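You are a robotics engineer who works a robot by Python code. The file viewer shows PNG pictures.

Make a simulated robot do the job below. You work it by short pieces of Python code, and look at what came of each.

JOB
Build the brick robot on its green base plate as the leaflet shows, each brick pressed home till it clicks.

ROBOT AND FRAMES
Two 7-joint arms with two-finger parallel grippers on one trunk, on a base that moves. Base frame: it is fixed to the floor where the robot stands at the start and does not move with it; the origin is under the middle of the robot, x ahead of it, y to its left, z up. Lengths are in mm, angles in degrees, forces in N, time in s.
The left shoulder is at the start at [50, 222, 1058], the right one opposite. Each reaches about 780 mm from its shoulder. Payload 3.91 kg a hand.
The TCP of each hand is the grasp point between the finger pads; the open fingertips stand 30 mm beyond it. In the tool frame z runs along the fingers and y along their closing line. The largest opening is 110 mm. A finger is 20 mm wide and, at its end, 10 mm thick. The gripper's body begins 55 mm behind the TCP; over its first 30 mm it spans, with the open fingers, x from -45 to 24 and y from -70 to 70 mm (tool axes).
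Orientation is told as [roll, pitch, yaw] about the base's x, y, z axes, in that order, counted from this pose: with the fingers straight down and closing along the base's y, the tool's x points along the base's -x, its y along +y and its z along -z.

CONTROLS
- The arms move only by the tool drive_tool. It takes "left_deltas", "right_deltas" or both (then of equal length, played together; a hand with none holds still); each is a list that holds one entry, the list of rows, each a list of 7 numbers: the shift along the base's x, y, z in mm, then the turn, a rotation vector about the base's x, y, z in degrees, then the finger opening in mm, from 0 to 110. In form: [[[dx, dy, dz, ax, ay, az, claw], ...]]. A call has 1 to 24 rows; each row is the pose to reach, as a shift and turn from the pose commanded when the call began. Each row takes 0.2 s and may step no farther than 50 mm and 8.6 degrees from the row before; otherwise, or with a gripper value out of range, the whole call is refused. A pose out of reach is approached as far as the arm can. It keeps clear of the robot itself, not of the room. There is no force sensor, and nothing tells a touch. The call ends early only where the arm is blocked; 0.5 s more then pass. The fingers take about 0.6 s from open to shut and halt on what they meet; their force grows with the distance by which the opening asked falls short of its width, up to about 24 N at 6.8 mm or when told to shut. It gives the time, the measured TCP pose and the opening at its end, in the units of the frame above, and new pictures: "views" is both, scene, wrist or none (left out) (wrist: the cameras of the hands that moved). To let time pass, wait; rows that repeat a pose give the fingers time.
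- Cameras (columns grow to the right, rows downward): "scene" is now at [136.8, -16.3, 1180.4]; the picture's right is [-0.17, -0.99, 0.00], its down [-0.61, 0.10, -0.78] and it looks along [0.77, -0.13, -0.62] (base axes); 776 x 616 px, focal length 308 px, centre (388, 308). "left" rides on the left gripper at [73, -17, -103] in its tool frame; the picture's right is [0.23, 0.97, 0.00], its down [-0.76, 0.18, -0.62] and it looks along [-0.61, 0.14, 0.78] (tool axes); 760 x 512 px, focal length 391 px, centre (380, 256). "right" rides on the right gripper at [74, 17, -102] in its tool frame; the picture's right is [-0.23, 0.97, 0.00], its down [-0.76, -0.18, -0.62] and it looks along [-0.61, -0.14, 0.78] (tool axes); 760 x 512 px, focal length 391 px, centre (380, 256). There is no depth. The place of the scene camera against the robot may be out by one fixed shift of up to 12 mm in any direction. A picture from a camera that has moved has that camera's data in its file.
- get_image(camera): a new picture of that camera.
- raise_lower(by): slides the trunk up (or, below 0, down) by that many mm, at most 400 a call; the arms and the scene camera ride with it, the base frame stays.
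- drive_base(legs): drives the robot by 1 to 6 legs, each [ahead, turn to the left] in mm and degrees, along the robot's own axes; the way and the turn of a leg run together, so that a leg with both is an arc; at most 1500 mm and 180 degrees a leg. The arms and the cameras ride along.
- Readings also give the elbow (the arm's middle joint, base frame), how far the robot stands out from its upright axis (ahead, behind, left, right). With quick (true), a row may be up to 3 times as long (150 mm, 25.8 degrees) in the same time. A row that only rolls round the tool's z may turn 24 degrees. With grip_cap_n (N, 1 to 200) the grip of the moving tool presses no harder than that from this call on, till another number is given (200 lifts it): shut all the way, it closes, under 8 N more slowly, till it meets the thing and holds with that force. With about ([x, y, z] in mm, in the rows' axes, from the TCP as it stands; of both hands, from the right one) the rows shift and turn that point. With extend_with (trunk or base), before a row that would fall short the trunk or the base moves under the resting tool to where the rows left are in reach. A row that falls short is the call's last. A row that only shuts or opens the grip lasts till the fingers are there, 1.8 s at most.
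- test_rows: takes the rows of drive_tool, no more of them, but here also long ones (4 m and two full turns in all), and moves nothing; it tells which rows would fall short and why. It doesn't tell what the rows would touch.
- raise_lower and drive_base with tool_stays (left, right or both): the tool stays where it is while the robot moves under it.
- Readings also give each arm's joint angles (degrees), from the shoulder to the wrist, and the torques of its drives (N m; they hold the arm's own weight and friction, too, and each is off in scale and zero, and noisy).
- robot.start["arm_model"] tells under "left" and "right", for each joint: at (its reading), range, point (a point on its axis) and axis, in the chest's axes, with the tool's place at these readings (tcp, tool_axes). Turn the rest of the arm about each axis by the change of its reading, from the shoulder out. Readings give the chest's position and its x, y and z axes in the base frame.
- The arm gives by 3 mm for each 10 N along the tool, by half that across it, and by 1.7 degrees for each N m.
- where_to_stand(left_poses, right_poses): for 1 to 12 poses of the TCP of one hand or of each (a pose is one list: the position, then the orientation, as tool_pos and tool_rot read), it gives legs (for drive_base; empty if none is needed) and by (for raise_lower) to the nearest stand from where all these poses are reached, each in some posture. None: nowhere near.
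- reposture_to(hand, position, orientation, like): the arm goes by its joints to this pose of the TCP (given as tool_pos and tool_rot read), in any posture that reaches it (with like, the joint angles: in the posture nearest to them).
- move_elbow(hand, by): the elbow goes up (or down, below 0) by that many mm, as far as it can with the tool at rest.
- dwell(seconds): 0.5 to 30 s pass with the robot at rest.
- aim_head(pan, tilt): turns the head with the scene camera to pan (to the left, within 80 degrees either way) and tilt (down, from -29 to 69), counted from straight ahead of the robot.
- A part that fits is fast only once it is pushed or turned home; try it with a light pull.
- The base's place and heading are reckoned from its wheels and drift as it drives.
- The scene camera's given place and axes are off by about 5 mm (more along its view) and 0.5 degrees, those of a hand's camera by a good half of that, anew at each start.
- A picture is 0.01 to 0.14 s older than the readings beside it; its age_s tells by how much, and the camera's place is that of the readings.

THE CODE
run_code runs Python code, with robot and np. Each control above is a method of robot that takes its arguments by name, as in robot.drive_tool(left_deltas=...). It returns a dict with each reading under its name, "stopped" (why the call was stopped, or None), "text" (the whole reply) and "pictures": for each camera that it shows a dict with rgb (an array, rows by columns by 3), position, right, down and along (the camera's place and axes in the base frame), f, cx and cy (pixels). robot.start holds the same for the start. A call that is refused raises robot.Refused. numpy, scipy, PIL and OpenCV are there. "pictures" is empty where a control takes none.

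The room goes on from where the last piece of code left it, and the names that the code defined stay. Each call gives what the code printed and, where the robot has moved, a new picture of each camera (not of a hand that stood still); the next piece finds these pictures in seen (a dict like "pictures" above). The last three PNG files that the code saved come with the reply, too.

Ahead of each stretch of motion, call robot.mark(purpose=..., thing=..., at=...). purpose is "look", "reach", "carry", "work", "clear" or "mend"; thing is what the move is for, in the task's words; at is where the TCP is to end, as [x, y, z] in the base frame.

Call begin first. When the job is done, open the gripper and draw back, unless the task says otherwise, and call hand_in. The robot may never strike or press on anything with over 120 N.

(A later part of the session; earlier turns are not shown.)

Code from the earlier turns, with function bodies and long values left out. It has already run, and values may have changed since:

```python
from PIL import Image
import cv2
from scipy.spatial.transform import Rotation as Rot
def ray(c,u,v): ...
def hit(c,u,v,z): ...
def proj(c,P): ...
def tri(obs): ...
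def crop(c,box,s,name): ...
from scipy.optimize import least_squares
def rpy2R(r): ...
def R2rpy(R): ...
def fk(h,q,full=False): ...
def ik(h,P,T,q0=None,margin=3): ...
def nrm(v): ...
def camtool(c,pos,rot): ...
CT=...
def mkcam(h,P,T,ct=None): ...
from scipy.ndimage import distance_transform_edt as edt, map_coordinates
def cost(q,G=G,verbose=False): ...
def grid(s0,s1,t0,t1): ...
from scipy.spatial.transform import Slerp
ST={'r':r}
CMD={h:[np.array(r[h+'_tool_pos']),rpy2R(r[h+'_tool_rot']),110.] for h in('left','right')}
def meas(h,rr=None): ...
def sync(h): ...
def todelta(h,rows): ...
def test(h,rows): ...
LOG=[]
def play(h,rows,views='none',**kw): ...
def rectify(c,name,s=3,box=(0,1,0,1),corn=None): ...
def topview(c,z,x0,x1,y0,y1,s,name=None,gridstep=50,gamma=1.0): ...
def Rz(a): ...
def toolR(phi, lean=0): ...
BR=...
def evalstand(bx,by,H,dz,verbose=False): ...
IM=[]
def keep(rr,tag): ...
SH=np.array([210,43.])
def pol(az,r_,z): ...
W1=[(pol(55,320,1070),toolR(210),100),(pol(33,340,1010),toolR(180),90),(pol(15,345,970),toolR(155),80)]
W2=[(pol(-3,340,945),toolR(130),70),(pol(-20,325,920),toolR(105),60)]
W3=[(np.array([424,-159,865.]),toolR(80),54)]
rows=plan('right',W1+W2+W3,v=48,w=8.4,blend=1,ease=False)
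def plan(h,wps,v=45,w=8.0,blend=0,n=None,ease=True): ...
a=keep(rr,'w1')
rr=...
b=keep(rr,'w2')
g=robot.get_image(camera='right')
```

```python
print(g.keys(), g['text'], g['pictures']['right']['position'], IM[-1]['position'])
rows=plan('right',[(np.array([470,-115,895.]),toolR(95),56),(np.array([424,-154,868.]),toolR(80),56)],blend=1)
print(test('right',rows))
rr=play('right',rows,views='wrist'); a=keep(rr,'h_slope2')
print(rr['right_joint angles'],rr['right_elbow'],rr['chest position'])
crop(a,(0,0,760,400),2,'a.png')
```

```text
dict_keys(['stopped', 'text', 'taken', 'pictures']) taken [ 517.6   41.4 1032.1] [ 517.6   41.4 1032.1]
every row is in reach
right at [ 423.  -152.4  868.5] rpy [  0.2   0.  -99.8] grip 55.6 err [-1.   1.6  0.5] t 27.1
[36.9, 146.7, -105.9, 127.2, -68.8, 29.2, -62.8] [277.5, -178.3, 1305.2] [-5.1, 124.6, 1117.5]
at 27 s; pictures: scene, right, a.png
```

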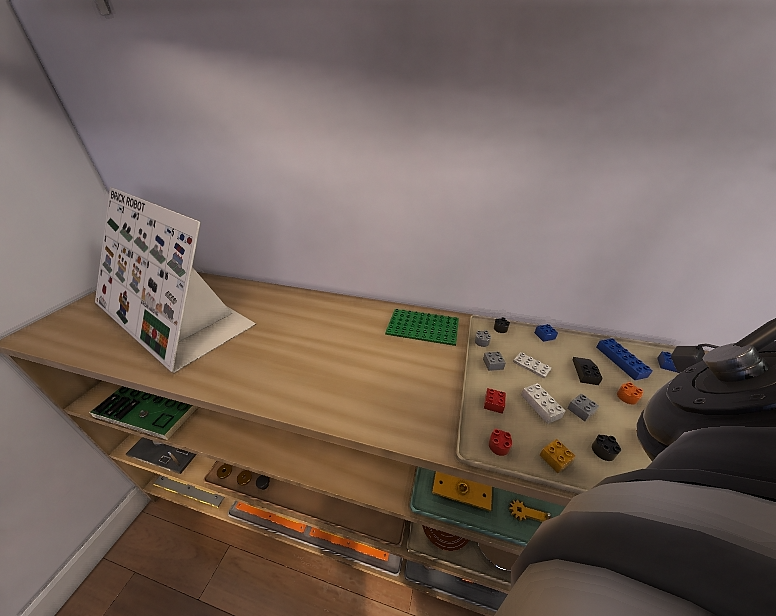

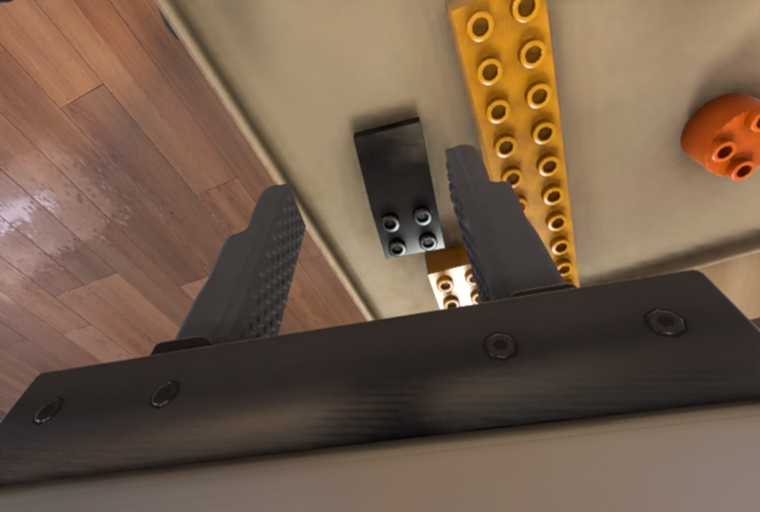

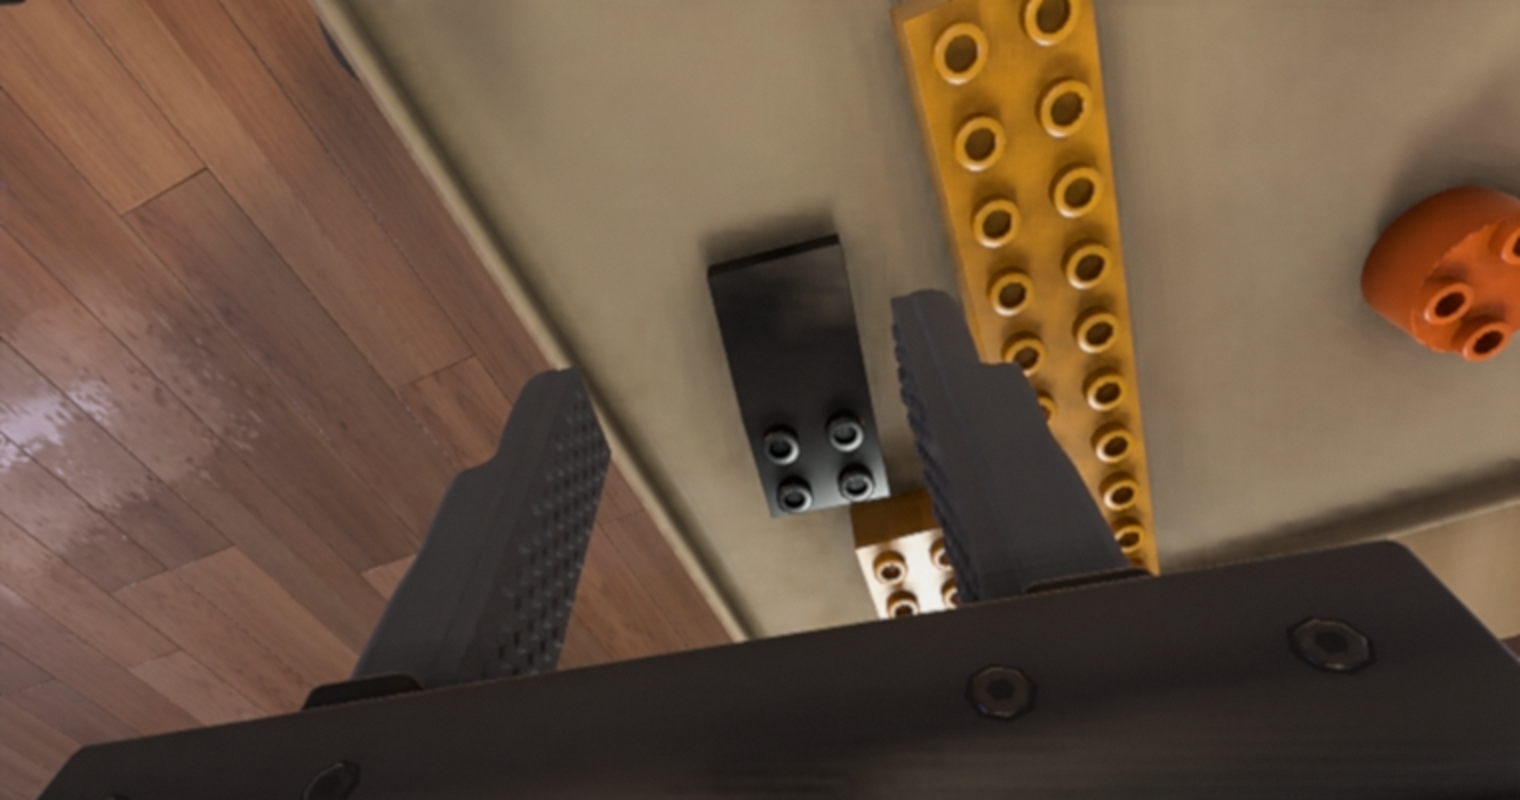

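```python
CT0=(CT['right'][0].copy(),CT['right'][1].copy())
# average of nominal mount over the pictures
ps=[d['T'].T@(d['position']-d['P']) for d in IM]; Ms=[d['T'].T@np.stack([d['right'],d['down'],d['along']],1) for d in IM]
print(np.array(ps),CT0[0]); 
CT0=(np.mean(ps+[CT0[0]],0),Rot.from_matrix(np.array(Ms+[CT0[1]])).mean().as_matrix())
print([np.round((Rot.from_matrix(M)*Rot.from_matrix(CT0[1]).inv()).as_rotvec(degrees=True),2) for M in Ms])
HE=np.zeros(6)
def ctool(he=None):
    he=HE if he is None else he
    return CT0[0]+he[:3], Rot.from_rotvec(he[3:6],degrees=True).as_matrix()@CT0[1]
def cam(d,he=None):
    c=mkcam('right',d['P'],d['T'],ctool(he)); c['rgb']=d['rgb']; return c
def warp(c,O,U,V,nu,nv,s):
    # picture of the plane O+u*U+v*V, u in +-nu, v in +-nv (mm), s px/mm; rows follow v
    us=np.arange(-nu*s,nu*s+1)/s; vs=np.arange(-nv*s,nv*s+1)/s
    uu,vv=np.meshgrid(us,vs); P=np.asarray(O)+uu[...,None]*np.asarray(U)+vv[...,None]*np.asarray(V)
    uv=(proj(c,P)-0.5).astype(np.float32)
    return cv2.remap(c['rgb'],uv[...,0],uv[...,1],cv2.INTER_CUBIC,borderMode=cv2.BORDER_REPLICATE),uv
im,_=warp(cam(IM[2]),[455,-155,806],[0,-1,0],[-1,0,0],70,60,9); Image.fromarray(im).save('a.png')
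```

```text
[[  73.79   15.68 -102.63]
 [  72.32   13.84 -102.25]
 [  72.9    18.21 -101.34]] [  73.6   15.7 -102.2]
[array([ 0.06, -0.08,  0.1 ]), array([-0.09,  0.  , -0.13]), array([ 0.08,  0.06, -0.01])]
at 27 s; pictures: a.png
```

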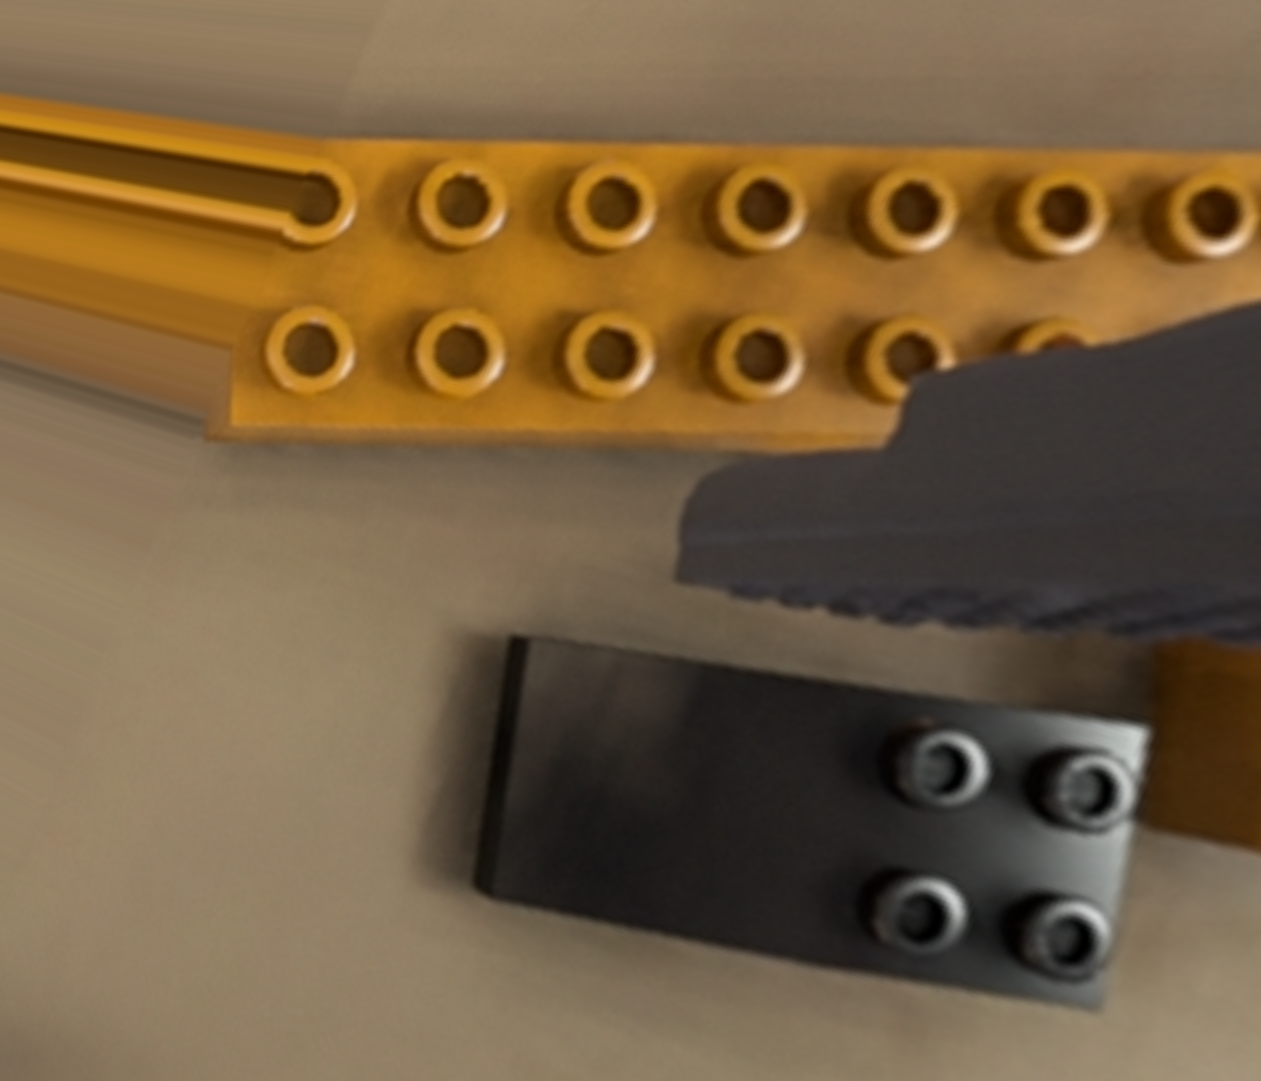

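```python
rl=[l for l in LOG if l[0]=='right']
for d,l in zip(IM,rl):
    Pc,Tc,_=l[1]; d['Pc']=Pc; d['Tc']=Tc
    W=np.stack([d['right'],d['down'],d['along']],1); Tcam=W@CT0[1].T
    Pcam=d['position']-Tcam@np.array([74,17,-102.])
    rd=l[2]; Pf,Tf=fk('right',rd['right_joint angles']); A=np.array(rd['chest axes']).T; Pf=A@Pf+np.array(rd['chest position'])
    print('read-cmd',d['P']-Pc,'cam-cmd',Pcam-Pc,'fk-cmd',Pf-Pc,'rot read',Rot.from_matrix(d['T']@Tc.T).as_rotvec(degrees=True),'rot cam',Rot.from_matrix(Tcam@Tc.T).as_rotvec(degrees=True), rd['robot x, y, heading'])
```

```text
read-cmd [0.26 2.   0.6 ] cam-cmd [0.49 0.43 1.35] fk-cmd [ 0.65  1.89 -1.12] rot read [0.13 0.49 0.2 ] rot cam [0.06 0.41 0.1 ] [-5.5, 125.9, 56.2]
read-cmd [ 0.29  2.86 -0.3 ] cam-cmd [-1.51  0.09 -0.09] fk-cmd [-1.48  1.45  0.01] rot read [ 0.13 -0.05 -0.2 ] rot cam [ 0.18 -0.13 -0.07] [-5.5, 125.9, 56.2]
read-cmd [-1.   1.6  0.5] cam-cmd [-0.11  0.45 -0.22] fk-cmd [-1.85  1.17 -0.73] rot read [-0.03 -0.2   0.2 ] rot cam [ 0.04 -0.13  0.21] [-5.5, 125.9, 56.2]
at 27 s; pictures: none, as the robot has not moved
```

```python
CT0=(np.array([74,17,-102.]),CT0[1])
def keep(rr,tag):
    c=rr['pictures']['right']; d=dict(c)
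    W=np.stack([d['right'],d['down'],d['along']],1); T=Rot.from_matrix(W@CT0[1].T).as_matrix()
    d.update(P=d['position']-T@CT0[0],T=T,tag=tag,Pc=CMD['right'][0].copy(),Tc=CMD['right'][1].copy())
    if 'right_tool_pos' in rr: d['Pr'],d['Tr']=meas('right',rr); d['grip']=rr['right_grip_width']
    else: d['Pr'],d['Tr']=meas('right'); d['grip']=ST['r']['right_grip_width']
    IM.append(d); return d
for d in IM:
    d['Pr'],d['Tr']=d['P'],d['T']
    W=np.stack([d['right'],d['down'],d['along']],1); T=Rot.from_matrix(W@CT0[1].T).as_matrix()
    d['T']=T; d['P']=d['position']-T@CT0[0]
RIN,ROUT=2.85,4.6
def ringmap(im,s,rin=None,rout=None):
    rin=rin or RIN; rout=rout or ROUT
    f=np.sqrt(im.astype(np.float32)+4); f=cv2.GaussianBlur(f,(0,0),0.2*s)
    gx=cv2.Sobel(f,cv2.CV_32F,1,0);gy=cv2.Sobel(f,cv2.CV_32F,0,1)
    xx=(gx*gx).sum(2);yy=(gy*gy).sum(2);xy=(gx*gy).sum(2); m=(xx+yy+1e-3)**0.6
    A=(xx-yy)/m;B=2*xy/m
    n=int(6*s); u,v=np.meshgrid(np.arange(-n,n+1)/s,np.arange(-n,n+1)/s); r_=np.hypot(u,v); th=np.arctan2(v,u)
    w=np.exp(-.5*((r_-rin)/.25)**2)/rin+0.6*np.exp(-.5*((r_-rout)/.25)**2)/rout; w/=w.sum()
    return cv2.filter2D(A,-1,(w*np.cos(2*th)).astype(np.float32))+cv2.filter2D(B,-1,(w*np.sin(2*th)).astype(np.float32))
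def layout(nx,ny): return np.array([[(i-(nx-1)/2)*16,(j-(ny-1)/2)*16,0] for i in range(nx) for j in range(ny)],float)
NX=dict(blue6=6,yel10=10,white=4,wplate=4)
LAY={k:layout(NX.get(k,2),2) for k in BR}; LAY['plate']=layout(10,6)
# occlusion by own gripper
def gripmask(grip,pad=4):
    m=np.ones((512,760),np.uint8); c=mkcam('right',np.zeros(3),np.eye(3),ctool())
    cv2.fillPoly(m,[np.array([(0,420),(38,371),(700,267),(760,325),(760,512),(0,512)])],0)
    for sg in(-1,1):
        for z0,z1,t in[(30,10,10),(10,-50,15)]:
            pts=np.array([[x,sg*(grip/2+y),z] for x in(-10.5,10.5) for y in(0,t) for z in(z0,z1)])
            cv2.fillConvexPoly(m,cv2.convexHull(np.round(proj(c,pts)).astype(np.int32)),0)
    m[:1]=0;m[:,:1]=0;m[:,-1:]=0
    return edt(m)
def findstuds(d,O,R,L,rng=8,arng=6,c=None,mask=None,s=5,dbg=None,minv=1,loc=1.0):
    """O: centre of the stud-top plane, R: its axes; L: local studs. returns list (index,u,v,score), and the rigid offset"""
    c=c or cam(d); mask=gripmask(d['grip']) if mask is None else mask
    nu=int(abs(L[:,0]).max()+rng+10); nv=int(abs(L[:,1]).max()+rng+10)
    im,uv=warp(c,O,R[:,0],R[:,1],nu,nv,s); M=ringmap(im,s)
    dist=map_coordinates(mask,[uv[...,1],uv[...,0]],order=1,cval=0)
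    ppm=c['f']/max(1,(np.asarray(O)-c['position'])@c['along'])
    ok=dist>4.5*ppm; M=M*ok
    if ((np.asarray(O)-c['position'])@c['along'])<20: return [],None
    ds=np.arange(-rng*s,rng*s+1)/s; DU,DV=np.meshgrid(ds,ds); best=(-1e9,)
    for a in np.arange(-arng,arng+.01,0.5 if len(L)>8 else 1):
        Lr=L@Rz(a).T; S=np.zeros_like(DU)
        for p in Lr: S+=map_coordinates(M,[(p[1]+DV+nv)*s,(p[0]+DU+nu)*s],order=1)
        i=np.unravel_index(S.argmax(),S.shape)
        if S[i]>best[0]: best=(S[i],DU[i],DV[i],a)
    _,du,dv,a=best; out=[]
    ds=np.arange(-loc,loc+.01,.05); DU,DV=np.meshgrid(ds,ds); Ms=cv2.GaussianBlur(M,(0,0),0.6)
    vis=im.copy()
    for k,p in enumerate(L@Rz(a).T+[du,dv,0]):
        iu,iv=int(round((p[0]+nu)*s)),int(round((p[1]+nv)*s))
        if not ok[max(0,iv-s):iv+s+1,max(0,iu-s):iu+s+1].all(): continue
        S=map_coordinates(Ms,[(p[1]+DV+nv)*s,(p[0]+DU+nu)*s],order=3); i=np.unravel_index(S.argmax(),S.shape)
        if min(i)==0 or max(i)==len(ds)-1 or S[i]<0.25: continue
        q=p+[DU[i],DV[i],0]; u,v=proj(c,np.asarray(O)+R@q); out.append((k,u,v,S[i]))
        cv2.circle(vis,(int(round((q[0]+nu)*s*16)),int(round((q[1]+nv)*s*16))),int(ROUT*s*16),(0,255,255),1,cv2.LINE_AA,4)
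    if dbg is not None: dbg.append(vis)
    return out,(du,dv,a)
def overlay(d,obs,name,box=(0,0,760,400),s=2,pts=None):
    im=np.array(Image.fromarray(d['rgb']).crop(box).resize((int((box[2]-box[0])*s),int((box[3]-box[1])*s)),Image.BICUBIC))
    for o in obs: cv2.drawMarker(im,(int((o[0]-box[0])*s),int((o[1]-box[1])*s)),(0,255,255),0,7,1)
    if pts is not None:
        for o in pts: cv2.drawMarker(im,(int((o[0]-box[0])*s),int((o[1]-box[1])*s)),(255,0,255),1,7,1)
    Image.fromarray(im).save(name)
BP={k:np.array([x,y,p],float) for k,(x,y,p,l) in BR.items()}; BP['plate']=np.array([679,263.5,92.]); BP['blackR1'][2]=125
ZS={k:810. for k in BP}; ZS['wplate']=799; ZS['plate']=793
OBS=[]
for n,d in enumerate(IM):
    allo=[]
    for k in BP:
        O=np.r_[BP[k][:2],ZS[k]]; uv=proj(cam(d),O)
        if not(-60<uv[0]<820 and -60<uv[1]<400): continue
        o,off=findstuds(d,O,Rz(BP[k][2]),LAY[k],rng=7 if k in('plate','yel10','blue6') else 10,arng=3 if len(LAY[k])>8 else 8)
        if len(o)>=3:
            P=Rz(BP[k][2])@[off[0],off[1],0]
            print(n,k,len(o),P[:2],off[2],np.round(np.mean([x[3] for x in o]),2)); allo+=[x[1:3] for x in o]; OBS+=[(n,k,*x) for x in o]
    overlay(d,allo,'abc'[n]+'.png')
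```

```text
0 slope1 4 [-6.6  -0.12] 2.0 2.1
0 grey1 4 [-8.38  0.94] -4.0 2.96
0 grey2 4 [-9.47 -0.35] 1.0 3.62
0 blue6 6 [-5.47 -2.93] 0.0 1.73
0 blue2 4 [-6.98 -3.66] -1.0 1.41
0 greyR 4 [-9.41 -0.61] 0.0 2.31
0 or1 4 [-10.92   0.61] 1.0 2.76
0 white 8 [-12.52   0.33] 0.0 4.17
0 blackR1 4 [-8.44  0.2 ] 0.0 1.74
0 plate 51 [-7.02  0.56] 0.0 2.2
1 slope1 4 [-8.17  9.86] 2.0 3.45
1 blue6 4 [-3.35  0.61] -2.0 0.62
1 yel10 4 [-7.08 -4.68] 2.0 3.74
2 yel10 10 [-2.83 -1.55] 0.0 5.97
at 27 s; pictures: a.png, b.png, c.png
```

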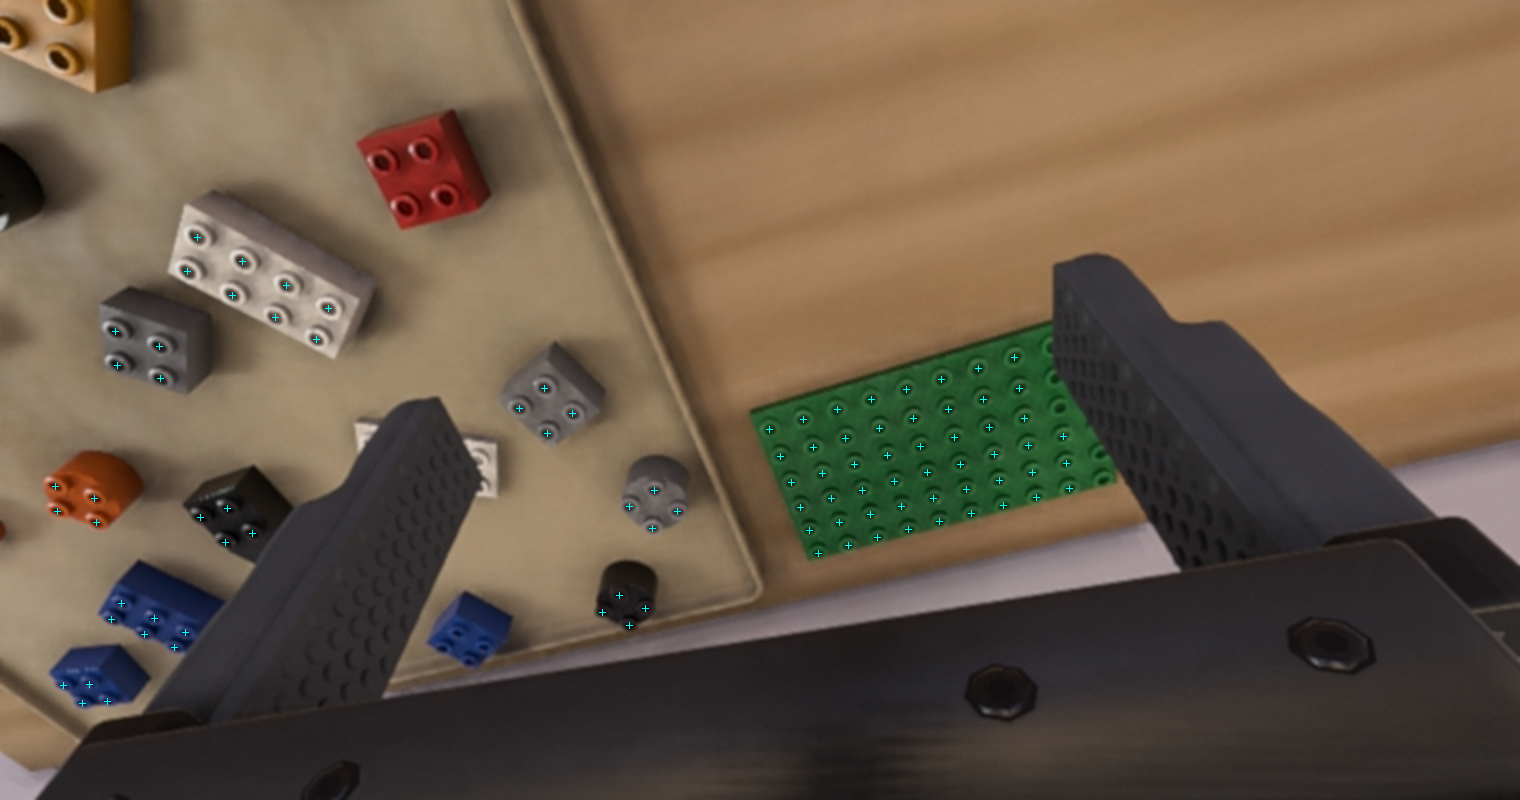

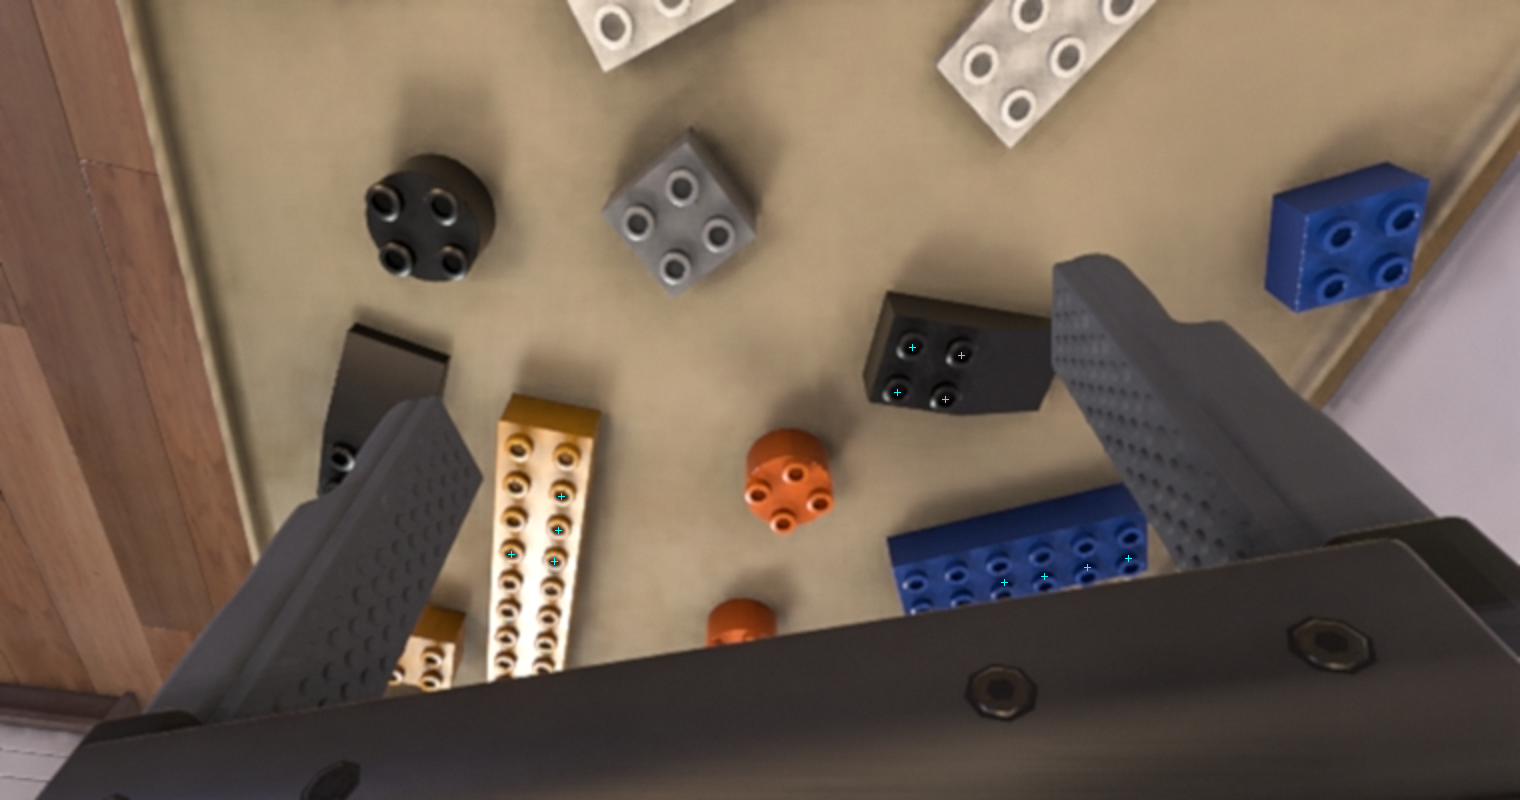

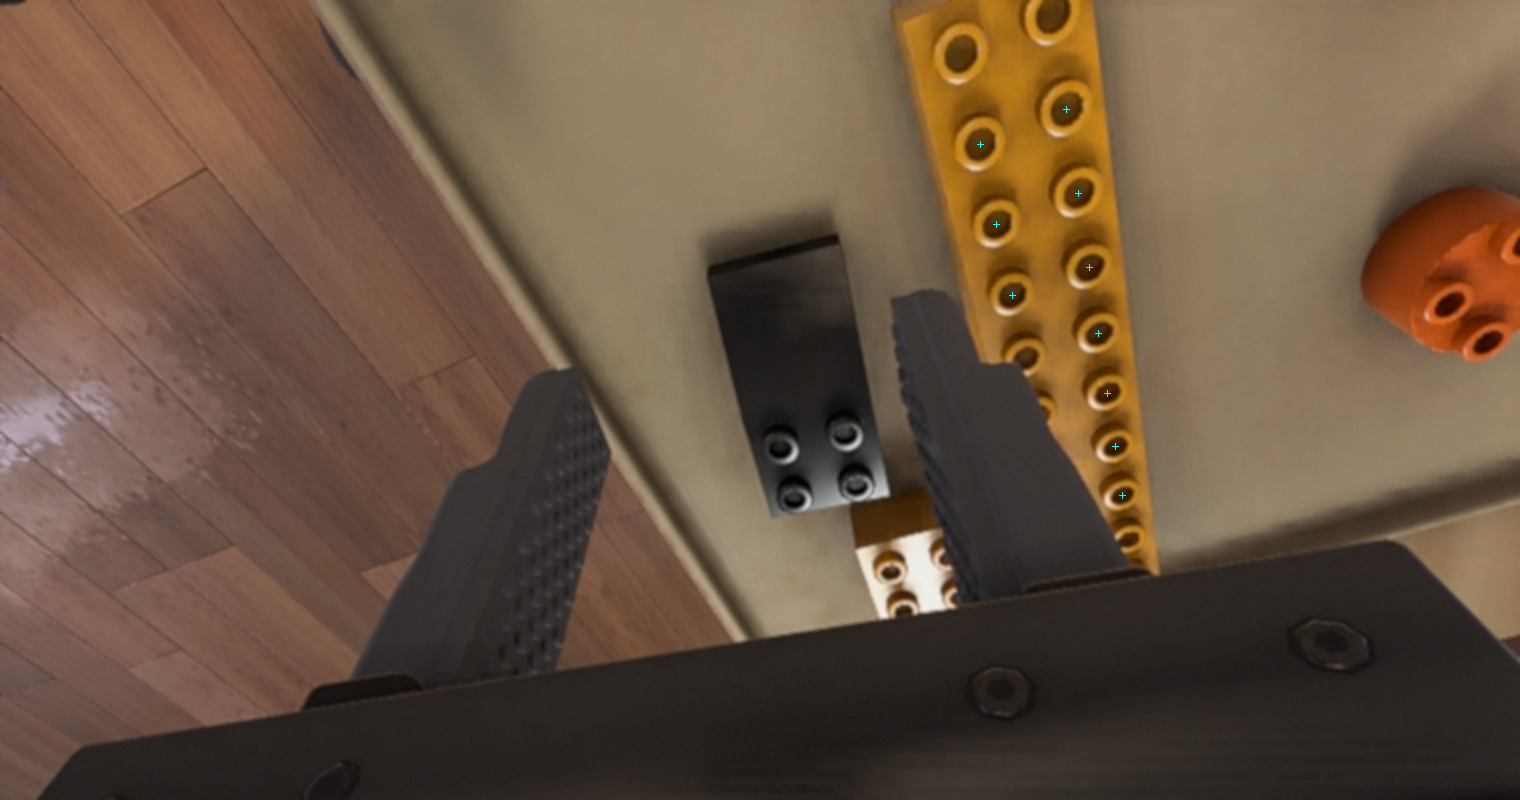

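```python
seeds={(0,'red'):(414,178),(0,'blue1'):(468,645),(1,'blackR2'):(418,232),(1,'grey2'):(678,228),(1,'slope1'):(927,371),(1,'or1'):(789,498),(1,'blue1'):(1367,252),(2,'slope2'):(819,465)}
OBS=[o for o in OBS if o[0]==0]
for (n,k),(u,v) in seeds.items():
    c=cam(IM[n]); O=hit(c,u/2,v/2,ZS[k]); o,off=findstuds(IM[n],O,Rz(BP[k][2]),LAY[k],rng=3,arng=8)
    print(n,k,O,len(o),off); OBS+=[(n,k,*x) for x in o]
# yellow beam: first pair of studs
for n,(u,v) in {1:(542,451),2:(1005,34)}.items():
    c=cam(IM[n]); O=hit(c,u/2,v/2,810)-Rz(89)@[72,0,0]; o,off=findstuds(IM[n],O,Rz(89),LAY['yel10'],rng=4,arng=3)
    print(n,O,len(o),off); OBS+=[(n,'yel10',*x) for x in o]
# fingertip inner corners (2x crop coordinates): grip, sign y, x, u, v
FING=[(109.8,-1,10,439/2,397/2),(109.8,-1,-10,483/2,478/2),(109.8,1,10,1053/2,266/2),(109.8,1,-10,1053/2,358/2),(55.6,-1,10,576/2,368/2),(55.6,-1,-10,611/2,455/2),(55.6,1,10,892/2,298/2)]
def BA(OBS,usef=True,verbose=True):
    ks=sorted({o[1] for o in OBS}); ns=sorted({o[0] for o in OBS})
    grp={}
    for o in OBS: grp.setdefault((o[0],o[1]),[]).append(o[2:5])
    grp={k:np.array(v) for k,v in grp.items()}
    x0=np.r_[HE,ZS['red'],ZS['wplate'],ZS['plate'],10.,0,np.concatenate([BP[k] for k in ks]),np.zeros(6*len(ns))]
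    def un(x):
        zs=lambda k: x[7] if k=='wplate' else x[8] if k=='plate' else x[6]
        return x[:6],zs,{k:x[11+3*i:14+3*i] for i,k in enumerate(ks)},{n:x[11+3*len(ks)+6*i:17+3*len(ks)+6*i] for i,n in enumerate(ns)}
    def f(x,split=False):
        he,zs,bp,dp=un(x); ct=ctool(he); res=[]
        cs={n:mkcam('right',IM[n]['P']+dp[n][:3],Rot.from_rotvec(dp[n][3:],degrees=True).as_matrix()@IM[n]['T'],ct) for n in ns}
        for (n,k),a in grp.items():
            P=LAY[k][a[:,0].astype(int)]@Rz(bp[k][2]).T+[bp[k][0],bp[k][1],zs(k)]
            res.append(((proj(cs[n],P)-a[:,1:])/0.35).ravel())
        c=mkcam('right',np.zeros(3),np.eye(3),ct)
        fr=np.concatenate([(proj(c,[np.sign(xx)*x[9],sg*(g/2+x[10]),30])-[u,v]) for g,sg,xx,u,v in FING])
        if split: return res,fr
        pr=[he[:3]/3,he[3:]/0.4,[(x[9]-10)/1.,x[10]/.7,(x[7]-x[6]+11)/5]]+[np.r_[dp[n][:3]/0.7,dp[n][3:]/0.1] for n in ns]
        return np.concatenate(res+[fr/0.7*usef]+pr)
    s=least_squares(f,x0,loss='soft_l1',f_scale=2,x_scale='jac')
    he,zs,bp,dp=un(s.x); res,fr=f(s.x,True)
    if verbose:
        sd=np.sqrt(np.diag(np.linalg.pinv(s.jac.T@s.jac)))
        print('HE',he,'sd',sd[:6],'z',s.x[6:11],sd[6:11]); print('finger res',fr)
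        print({k:round(float(np.sqrt(np.mean(r**2))*.35),2) for k,r in zip(grp,res)})
        for n in ns: print(n,dp[n])
    return he,zs,bp,dp
BA(OBS,False); he,zs,bp,dp=BA(OBS)
for k in bp: print(k,bp[k],bp[k]-BP[k])
```

```text
0 red [485.43 101.38 810.  ] 4 (np.float64(-0.4), np.float64(-0.8), np.float64(0.0))
0 blue1 [709.05  -5.77 810.  ] 2 (np.float64(-3.0), np.float64(0.2), np.float64(2.0))
1 blackR2 [441.26 -53.19 810.  ] 4 (np.float64(-0.6), np.float64(0.0), np.float64(-3.0))
1 grey2 [512.48 -35.88 810.  ] 4 (np.float64(-0.6), np.float64(0.4), np.float64(1.0))
1 slope1 [596.64 -62.9  810.  ] 4 (np.float64(1.0), np.float64(-0.8), np.float64(2.0))
1 or1 [ 566.34 -121.7   810.  ] 4 (np.float64(-0.4), np.float64(-0.8), np.float64(1.0))
1 blue1 [706.72   1.17 810.  ] 4 (np.float64(-1.2), np.float64(-0.4), np.float64(3.0))
2 slope2 [ 423.37 -192.86  810.  ] 4 (np.float64(-1.0), np.float64(0.2), np.float64(2.0))
1 [ 478.03 -192.63  810.  ] 12 (np.float64(-2.0), np.float64(-0.2), np.float64(0.0))
2 [ 484.15 -190.79  810.  ] 10 (np.float64(-0.6), np.float64(-0.2), np.float64(0.0))
HE [-5.71  1.91  0.05 -0.28  0.05 -0.19] sd [1.48 1.22 3.   0.1  0.12 0.39] z [811.81 800.81 795.02  10.     0.  ] [3.07 5.87 3.12 1.   0.7 ]
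finger res [ 3.37 -6.93  4.1  -5.44 -8.12 -5.68 -7.68 -0.11  2.22 -7.07  2.76 -6.48
 -6.45 -4.54]
{(0, 'slope1'): 0.09, (0, 'grey1'): 0.06, (0, 'grey2'): 0.05, (0, 'blue6'): 0.07, (0, 'blue2'): 0.14, (0, 'greyR'): 0.04, (0, 'or1'): 0.07, (0, 'white'): 0.06, (0, 'blackR1'): 0.14, (0, 'plate'): 0.06, (0, 'red'): 0.06, (0, 'blue1'): 0.03, (1, 'blackR2'): 0.19, (1, 'grey2'): 0.03, (1, 'slope1'): 0.06, (1, 'or1'): 0.06, (1, 'blue1'): 0.08, (2, 'slope2'): 0.15, (1, 'yel10'): 0.07, (2, 'yel10'): 0.06}
0 [-0.17 -0.08 -0.44 -0.    0.03  0.01]
1 [ 0.94  0.18  0.58 -0.01 -0.04  0.  ]
2 [-0.69 -0.09 -0.12  0.    0.01 -0.  ]
HE [-5.82  1.4   4.18 -0.32  0.04 -0.01] sd [0.55 0.32 0.8  0.1  0.12 0.13] z [807.7  796.7  791.04   9.37   0.97] [1.01 5.1  1.17 0.16 0.29]
finger res [-0.06  0.49  0.09 -0.37  0.15 -1.14  0.08  2.11 -0.07  0.02  0.04 -1.77
 -0.23  0.54]
{(0, 'slope1'): 0.09, (0, 'grey1'): 0.06, (0, 'grey2'): 0.05, (0, 'blue6'): 0.07, (0, 'blue2'): 0.14, (0, 'greyR'): 0.05, (0, 'or1'): 0.07, (0, 'white'): 0.06, (0, 'blackR1'): 0.14, (0, 'plate'): 0.06, (0, 'red'): 0.06, (0, 'blue1'): 0.03, (1, 'blackR2'): 0.2, (1, 'grey2'): 0.03, (1, 'slope1'): 0.06, (1, 'or1'): 0.06, (1, 'blue1'): 0.08, (2, 'slope2'): 0.15, (1, 'yel10'): 0.07, (2, 'yel10'): 0.06}
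0 [-0.    0.06 -0.37 -0.02  0.03  0.03]
1 [ 0.92  0.08  0.54 -0.01 -0.03  0.01]
2 [-0.92 -0.14 -0.15  0.    0.02 -0.01]
blackR1 [712.32  91.75 125.5 ] [-5.68  4.75  0.5 ]
blackR2 [447.91 -56.86  98.88] [-4.09  6.14 -3.12]
blue1 [712.93  -3.4  120.24] [-2.07  5.6   3.24]
blue2 [ 683.11 -229.84   80.69] [-4.89  7.16 -1.31]
blue6 [ 669.34 -141.86  209.96] [-2.66  6.14 -0.04]
grey1 [590.88 107.1  111.29] [-4.12  5.1  -3.71]
grey2 [518.51 -39.83 139.16] [-4.49  6.17  1.16]
greyR [654.19 131.32 111.08] [-5.81  3.32  0.08]
or1 [ 572.2  -125.27   47.68] [-6.8   8.73  0.68]
plate [675.66 266.89  91.85] [-3.34  3.39 -0.15]
red [491.49 105.08  86.66] [-6.51  3.08 -0.34]
slope1 [603.14 -67.03   2.83] [-2.86  6.97  1.83]
slope2 [ 423.8  -198.38   81.55] [ -0.2  -39.38   1.55]
white [509.57  25.73  37.49] [-7.43  5.73  0.49]
yel10 [ 484.45 -196.69   89.14] [-2.55  9.31  0.14]
at 27 s; pictures: none, as the robot has not moved
```

```python
HE=he.copy()
for k in bp: BP[k]=bp[k].copy()
for k in ZS: ZS[k]=zs(k)
a=topview(cam(IM[1]),807.7,380,540,-300,-20,4)
b=topview(cam(IM[2]),807.7,380,540,-300,-20,4)
Image.fromarray(np.vstack([a,b])).save('a.png')
print(LOG[-1][2]['text'])
```

```text
clock: 27.1
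left_tool_pos: [-59.5, 581.7, 1058.4]
left_tool_rot: [14.7, 4.9, 31.1]
left_grip_width: 110.2
left_joint angles: [122.6, 64.0, -100.9, 121.9, 101.4, -110.1, 29.7]
left_joint torques: [8.66, -2.34, 4.39, -1.19, -0.33, -0.3, 0.01]
left_elbow: [-305.1, 538.9, 1195.1]
right_tool_pos: [423.0, -152.4, 868.5]
right_tool_rot: [0.2, 0.0, -99.8]
right_grip_width: 55.6
right_joint angles: [36.9, 146.7, -105.9, 127.2, -68.8, 29.2, -62.8]
right_joint torques: [-4.32, 7.07, 2.16, -1.5, 0.02, 0.03, 0.09]
right_elbow: [277.5, -178.3, 1305.2]
right joints allow a turn about the tool's z of: [360.0, -110.0]
trunk travel left (down, up): [-360.0, 123.0]
robot x, y, heading: [-5.5, 125.9, 56.2]
stands out: [395.0, 293.0, 545.0, 570.0]
chest position: [-5.1, 124.6, 1117.5]
chest axes: [[0.5543, 0.8323, -0.0002], [-0.8323, 0.5543, 0.0], [0.0001, 0.0002, 1.0]]
head pan, tilt: [-39.9, 36.1]
at 27 s; pictures: a.png
```

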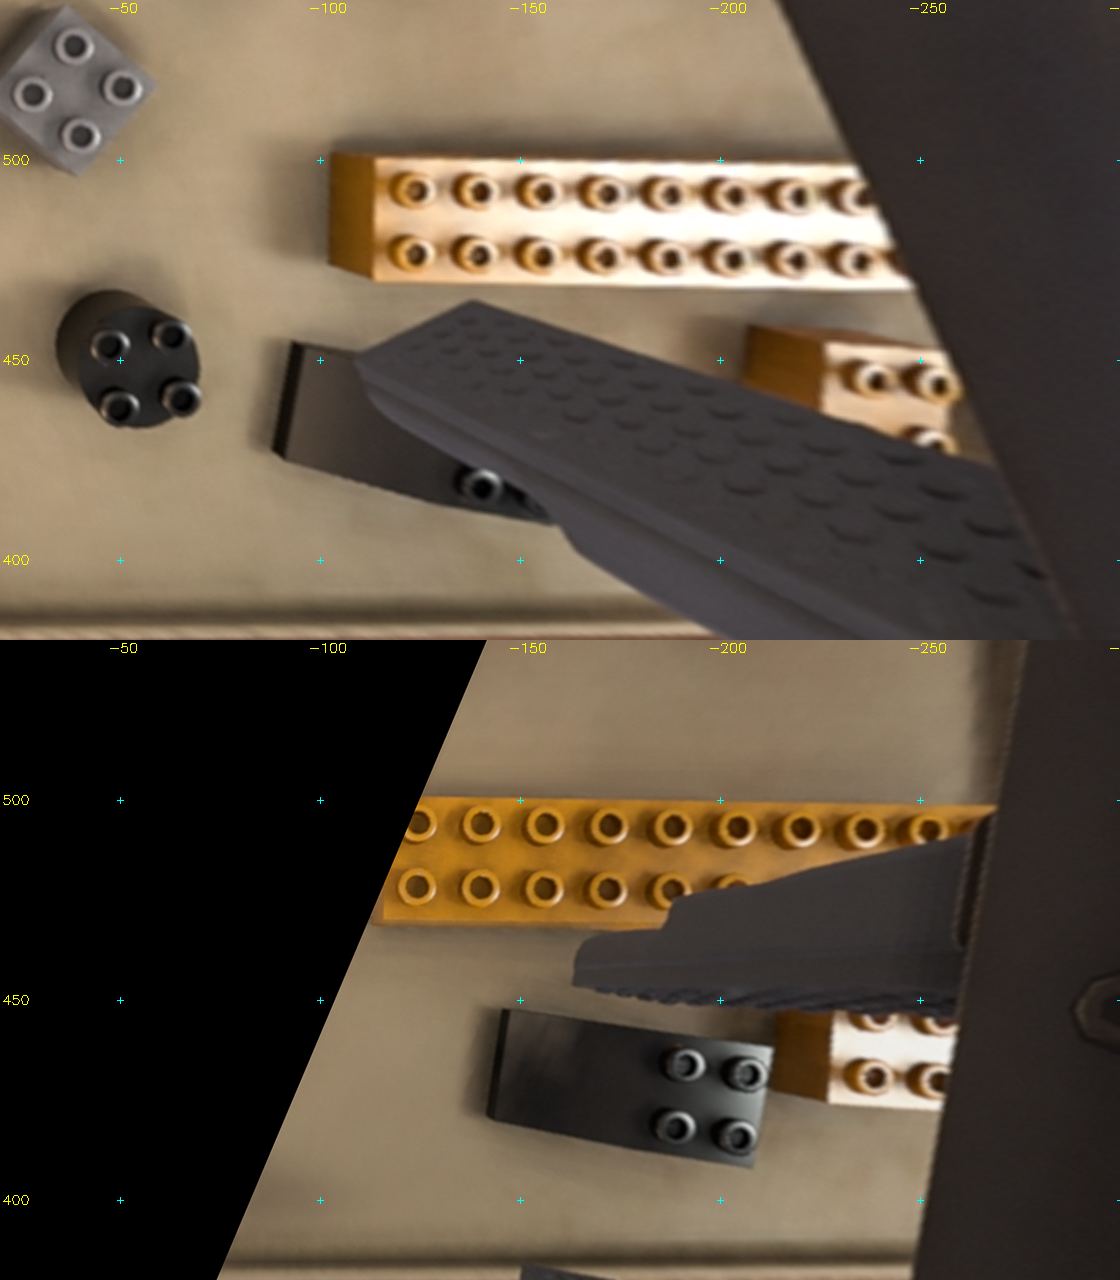

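```python
OBS=[o for o in OBS]
BP['yel2']=np.array([437,-246,86.])
for k,dv in dict(yel1=(-6,5,0),redR=(-6,3,0),or2=(-5,9,0),wplate=(-5,5,0)).items(): BP[k]=BP[k]+dv
def fitbrick(d,k,O=None,th=None,z=None,rng=6,arng=6,L=None,dbg=None,free_z=False):
    """pose (x,y,theta) of an upright brick in picture d, taking d's own pose as true"""
    L=LAY[k] if L is None else L; z=ZS[k] if z is None else z
    O=np.r_[BP[k][:2],z] if O is None else np.r_[O[:2],z]; th=BP[k][2] if th is None else th
    c=cam(d); o,off=findstuds(d,O,Rz(th),L,rng=rng,arng=arng,c=c,dbg=dbg)
    if len(o)<2: print('few studs',k,len(o),off); return None,o
    a=np.array(o); x0=np.r_[O[:2]+(Rz(th)@[off[0],off[1],0])[:2],th+off[2],z]
    f=lambda x:np.r_[(proj(c,L[a[:,0].astype(int)]@Rz(x[2]).T+[x[0],x[1],x[3]])-a[:,1:3]).ravel(),(x[3]-z)*(0.001 if free_z else 100)]
    s=least_squares(f,x0,loss='soft_l1',f_scale=.3)
    print(k,'n',len(o),'pose',s.x,'rms',round(float(np.sqrt(np.mean(s.fun[:-1]**2))),2),'score',round(a[:,3].mean(),1))
    return s.x,o
def rel(d,P,T):
    """command that brings the tool from where picture d shows it to P,T"""
    return d['Pc']+(np.asarray(P)-d['P']), T@d['T'].T@d['Tc']
d=IM[2]; x,o=fitbrick(d,'slope2')
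Tg=toolR(x[2]); Pg=np.r_[x[:2],822]+Rz(x[2])@[14,0,0]
Pc,Tc=rel(d,Pg,Tg); print(Pg,Pc)
rows=plan('right',[(Pc+[0,0,38],Tc,47),(Pc+[0,0,24],Tc,47)],v=14,blend=1)
print(len(rows),test('right',rows))
robot.mark(purpose="reach", thing="first black slope brick", at=list(Pg))
rr=play('right',rows,views='wrist'); d=keep(rr,'h2_slope2'); print(rr['right_joint angles'],d['P']-d['Pc'])
x2,o=fitbrick(d,'slope2'); fitbrick(d,'slope2',free_z=True); fitbrick(d,'yel10',rng=4,arng=2)
overlay(d,[q[1:3] for q in o],'a.png',(200,0,640,340),3)
```

```text
slope2 n 4 pose [ 424.73 -198.32   81.66  807.7 ] rms 0.17 score 5.1
[ 426.76 -184.47  822.  ] [ 426.86 -184.91  822.22]
5 every row is in reach
right at [ 427.6 -184.6  846.5] rpy [ -0.3  -0.1 -98.5] grip 46.7 err [0.74 0.31 0.28] t 28.4
[38.9, 143.1, -111.8, 120.5, -64.4, 27.3, -72.4] [ 0.64 -1.    0.39]
slope2 n 4 pose [ 425.17 -199.94   81.19  807.7 ] rms 0.09 score 5.4
slope2 n 4 pose [ 425.1  -200.12   81.19  807.4 ] rms 0.08 score 5.4
yel10 n 11 pose [ 485.98 -198.13   89.11  807.7 ] rms 0.17 score 6.1
at 28 s; pictures: scene, right, a.png
```

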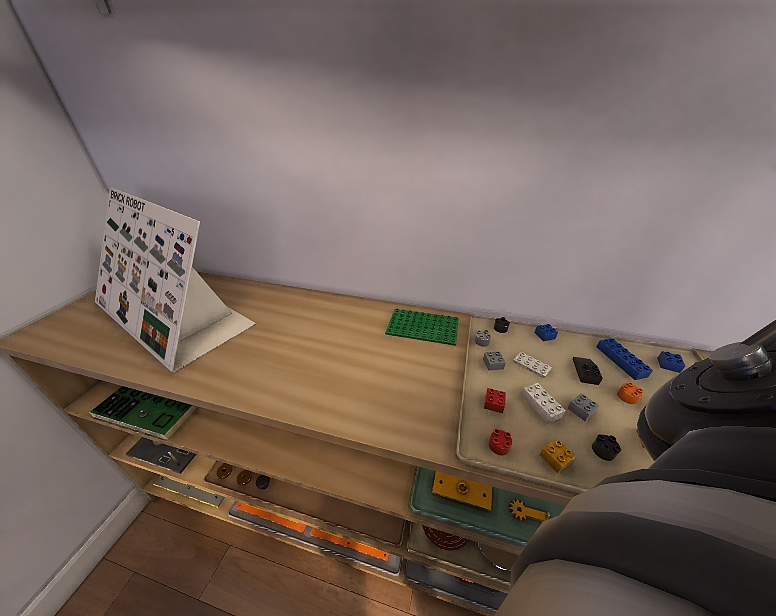

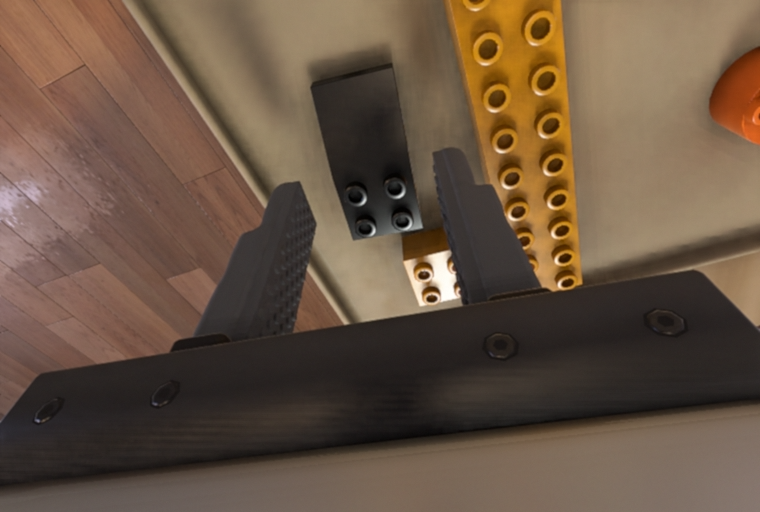

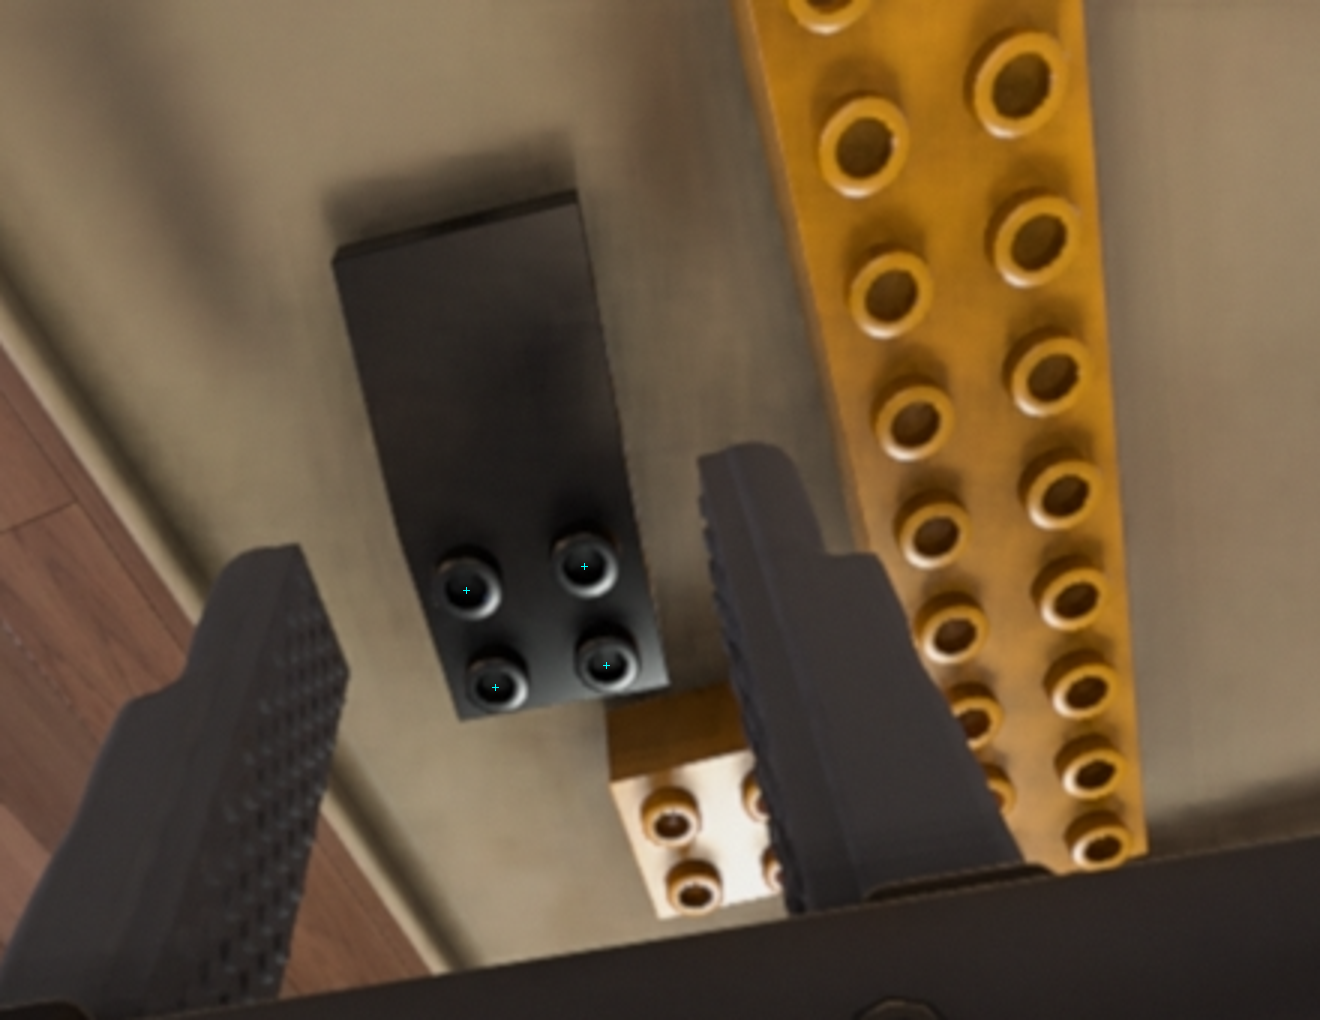

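```python
def setpose(d):
    W=np.stack([d['right'],d['down'],d['along']],1); Tcam=Rot.from_matrix(W@CT0[1].T).as_matrix()
    d['Pcam']=d['position']-Tcam@CT0[0]; d['Tcam']=Tcam
    d['T']=Rot.from_matrix(np.array([Tcam,d['Tr'],d['Tc']])).mean(weights=[.42,.42,.16]).as_matrix(); d['P']=d['Pc'].copy()
_keep=keep
def keep(rr,tag):
    d=_keep(rr,tag); setpose(d); return d
for d in IM: setpose(d)
d=IM[3]
for k in('slope2','yel10'):
    x,o=fitbrick(d,k,rng=4,arng=2); OBS+=[(3,k,*q) for q in o]
FING+=[(46.7,-1,10,200+298/3,543/3),(46.7,-1,-10,200+351/3,672/3),(46.7,1,10,200+698/3,458/3)]
def commit(res):
    global HE
    he,zs,bp,dp=res; HE=he.copy()
    for k in bp: BP[k]=bp[k].copy()
    for k in ZS: ZS[k]=zs(k)
commit(BA(OBS))
x,o=fitbrick(d,'slope2')
Tg=toolR(x[2]); Pg=np.r_[x[:2],ZS['slope2']-23.8+8+30]+Rz(x[2])@[14,0,0]
Pc,Tc=rel(d,Pg,Tg); print(Pg,Pc)
rows=plan('right',[(Pc,Tc,47)],v=14)
rows+=[(Pc,Tc,0)]
rr=play('right',rows,views='wrist'); d=keep(rr,'g_slope2')
print(rr['right_joint torques'])
x,o=fitbrick(d,'slope2',free_z=True)
overlay(d,[q[1:3] for q in o],'a.png',(200,0,640,340),3)
```

```text
slope2 n 4 pose [ 424.61 -198.78   81.19  807.7 ] rms 0.13 score 5.4
yel10 n 11 pose [ 485.24 -196.97   89.15  807.7 ] rms 0.08 score 6.1
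HE [-5.95  1.45  4.46 -0.25  0.08 -0.08] sd [0.46 0.28 0.66 0.09 0.11 0.11] z [807.28 796.28 789.84   9.44   0.85] [0.82 5.07 1.04 0.13 0.21]
finger res [-0.16  0.2   0.14 -0.24  0.25 -0.9   0.11  2.83 -0.   -0.17  0.21 -1.54
 -0.36  0.68  0.28  0.31 -0.48 -0.2   0.08 -0.2 ]
{(0, 'slope1'): 0.08, (0, 'grey1'): 0.04, (0, 'grey2'): 0.06, (0, 'blue6'): 0.08, (0, 'blue2'): 0.14, (0, 'greyR'): 0.04, (0, 'or1'): 0.06, (0, 'white'): 0.07, (0, 'blackR1'): 0.13, (0, 'plate'): 0.06, (0, 'red'): 0.07, (0, 'blue1'): 0.04, (1, 'blackR2'): 0.18, (1, 'grey2'): 0.03, (1, 'slope1'): 0.06, (1, 'or1'): 0.05, (1, 'blue1'): 0.05, (2, 'slope2'): 0.17, (1, 'yel10'): 0.07, (2, 'yel10'): 0.06, (3, 'slope2'): 0.14, (3, 'yel10'): 0.06}
0 [ 0.4   0.01  0.06 -0.03 -0.    0.04]
1 [ 0.16  0.1   0.33  0.02 -0.02  0.02]
2 [-0.4  -0.04 -0.36  0.    0.03  0.02]
3 [-0.16 -0.07 -0.04  0.    0.   -0.03]
slope2 n 4 pose [ 424.55 -198.92   81.33  807.28] rms 0.13 score 5.4
[ 426.66 -185.08  821.48] [ 426.66 -185.08  821.48]
right at [ 426.9 -185.2  822. ] rpy [  0.3   0.  -98.6] grip 30.6 err [ 0.24 -0.12  0.52] t 29.9
[-4.61, 7.98, 1.51, -1.52, 0.03, -0.05, -0.01]
slope2 n 2 pose [ 424.56 -198.66   81.5   807.45] rms 0.0 score 6.5
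at 30 s; pictures: scene, right, a.png
```

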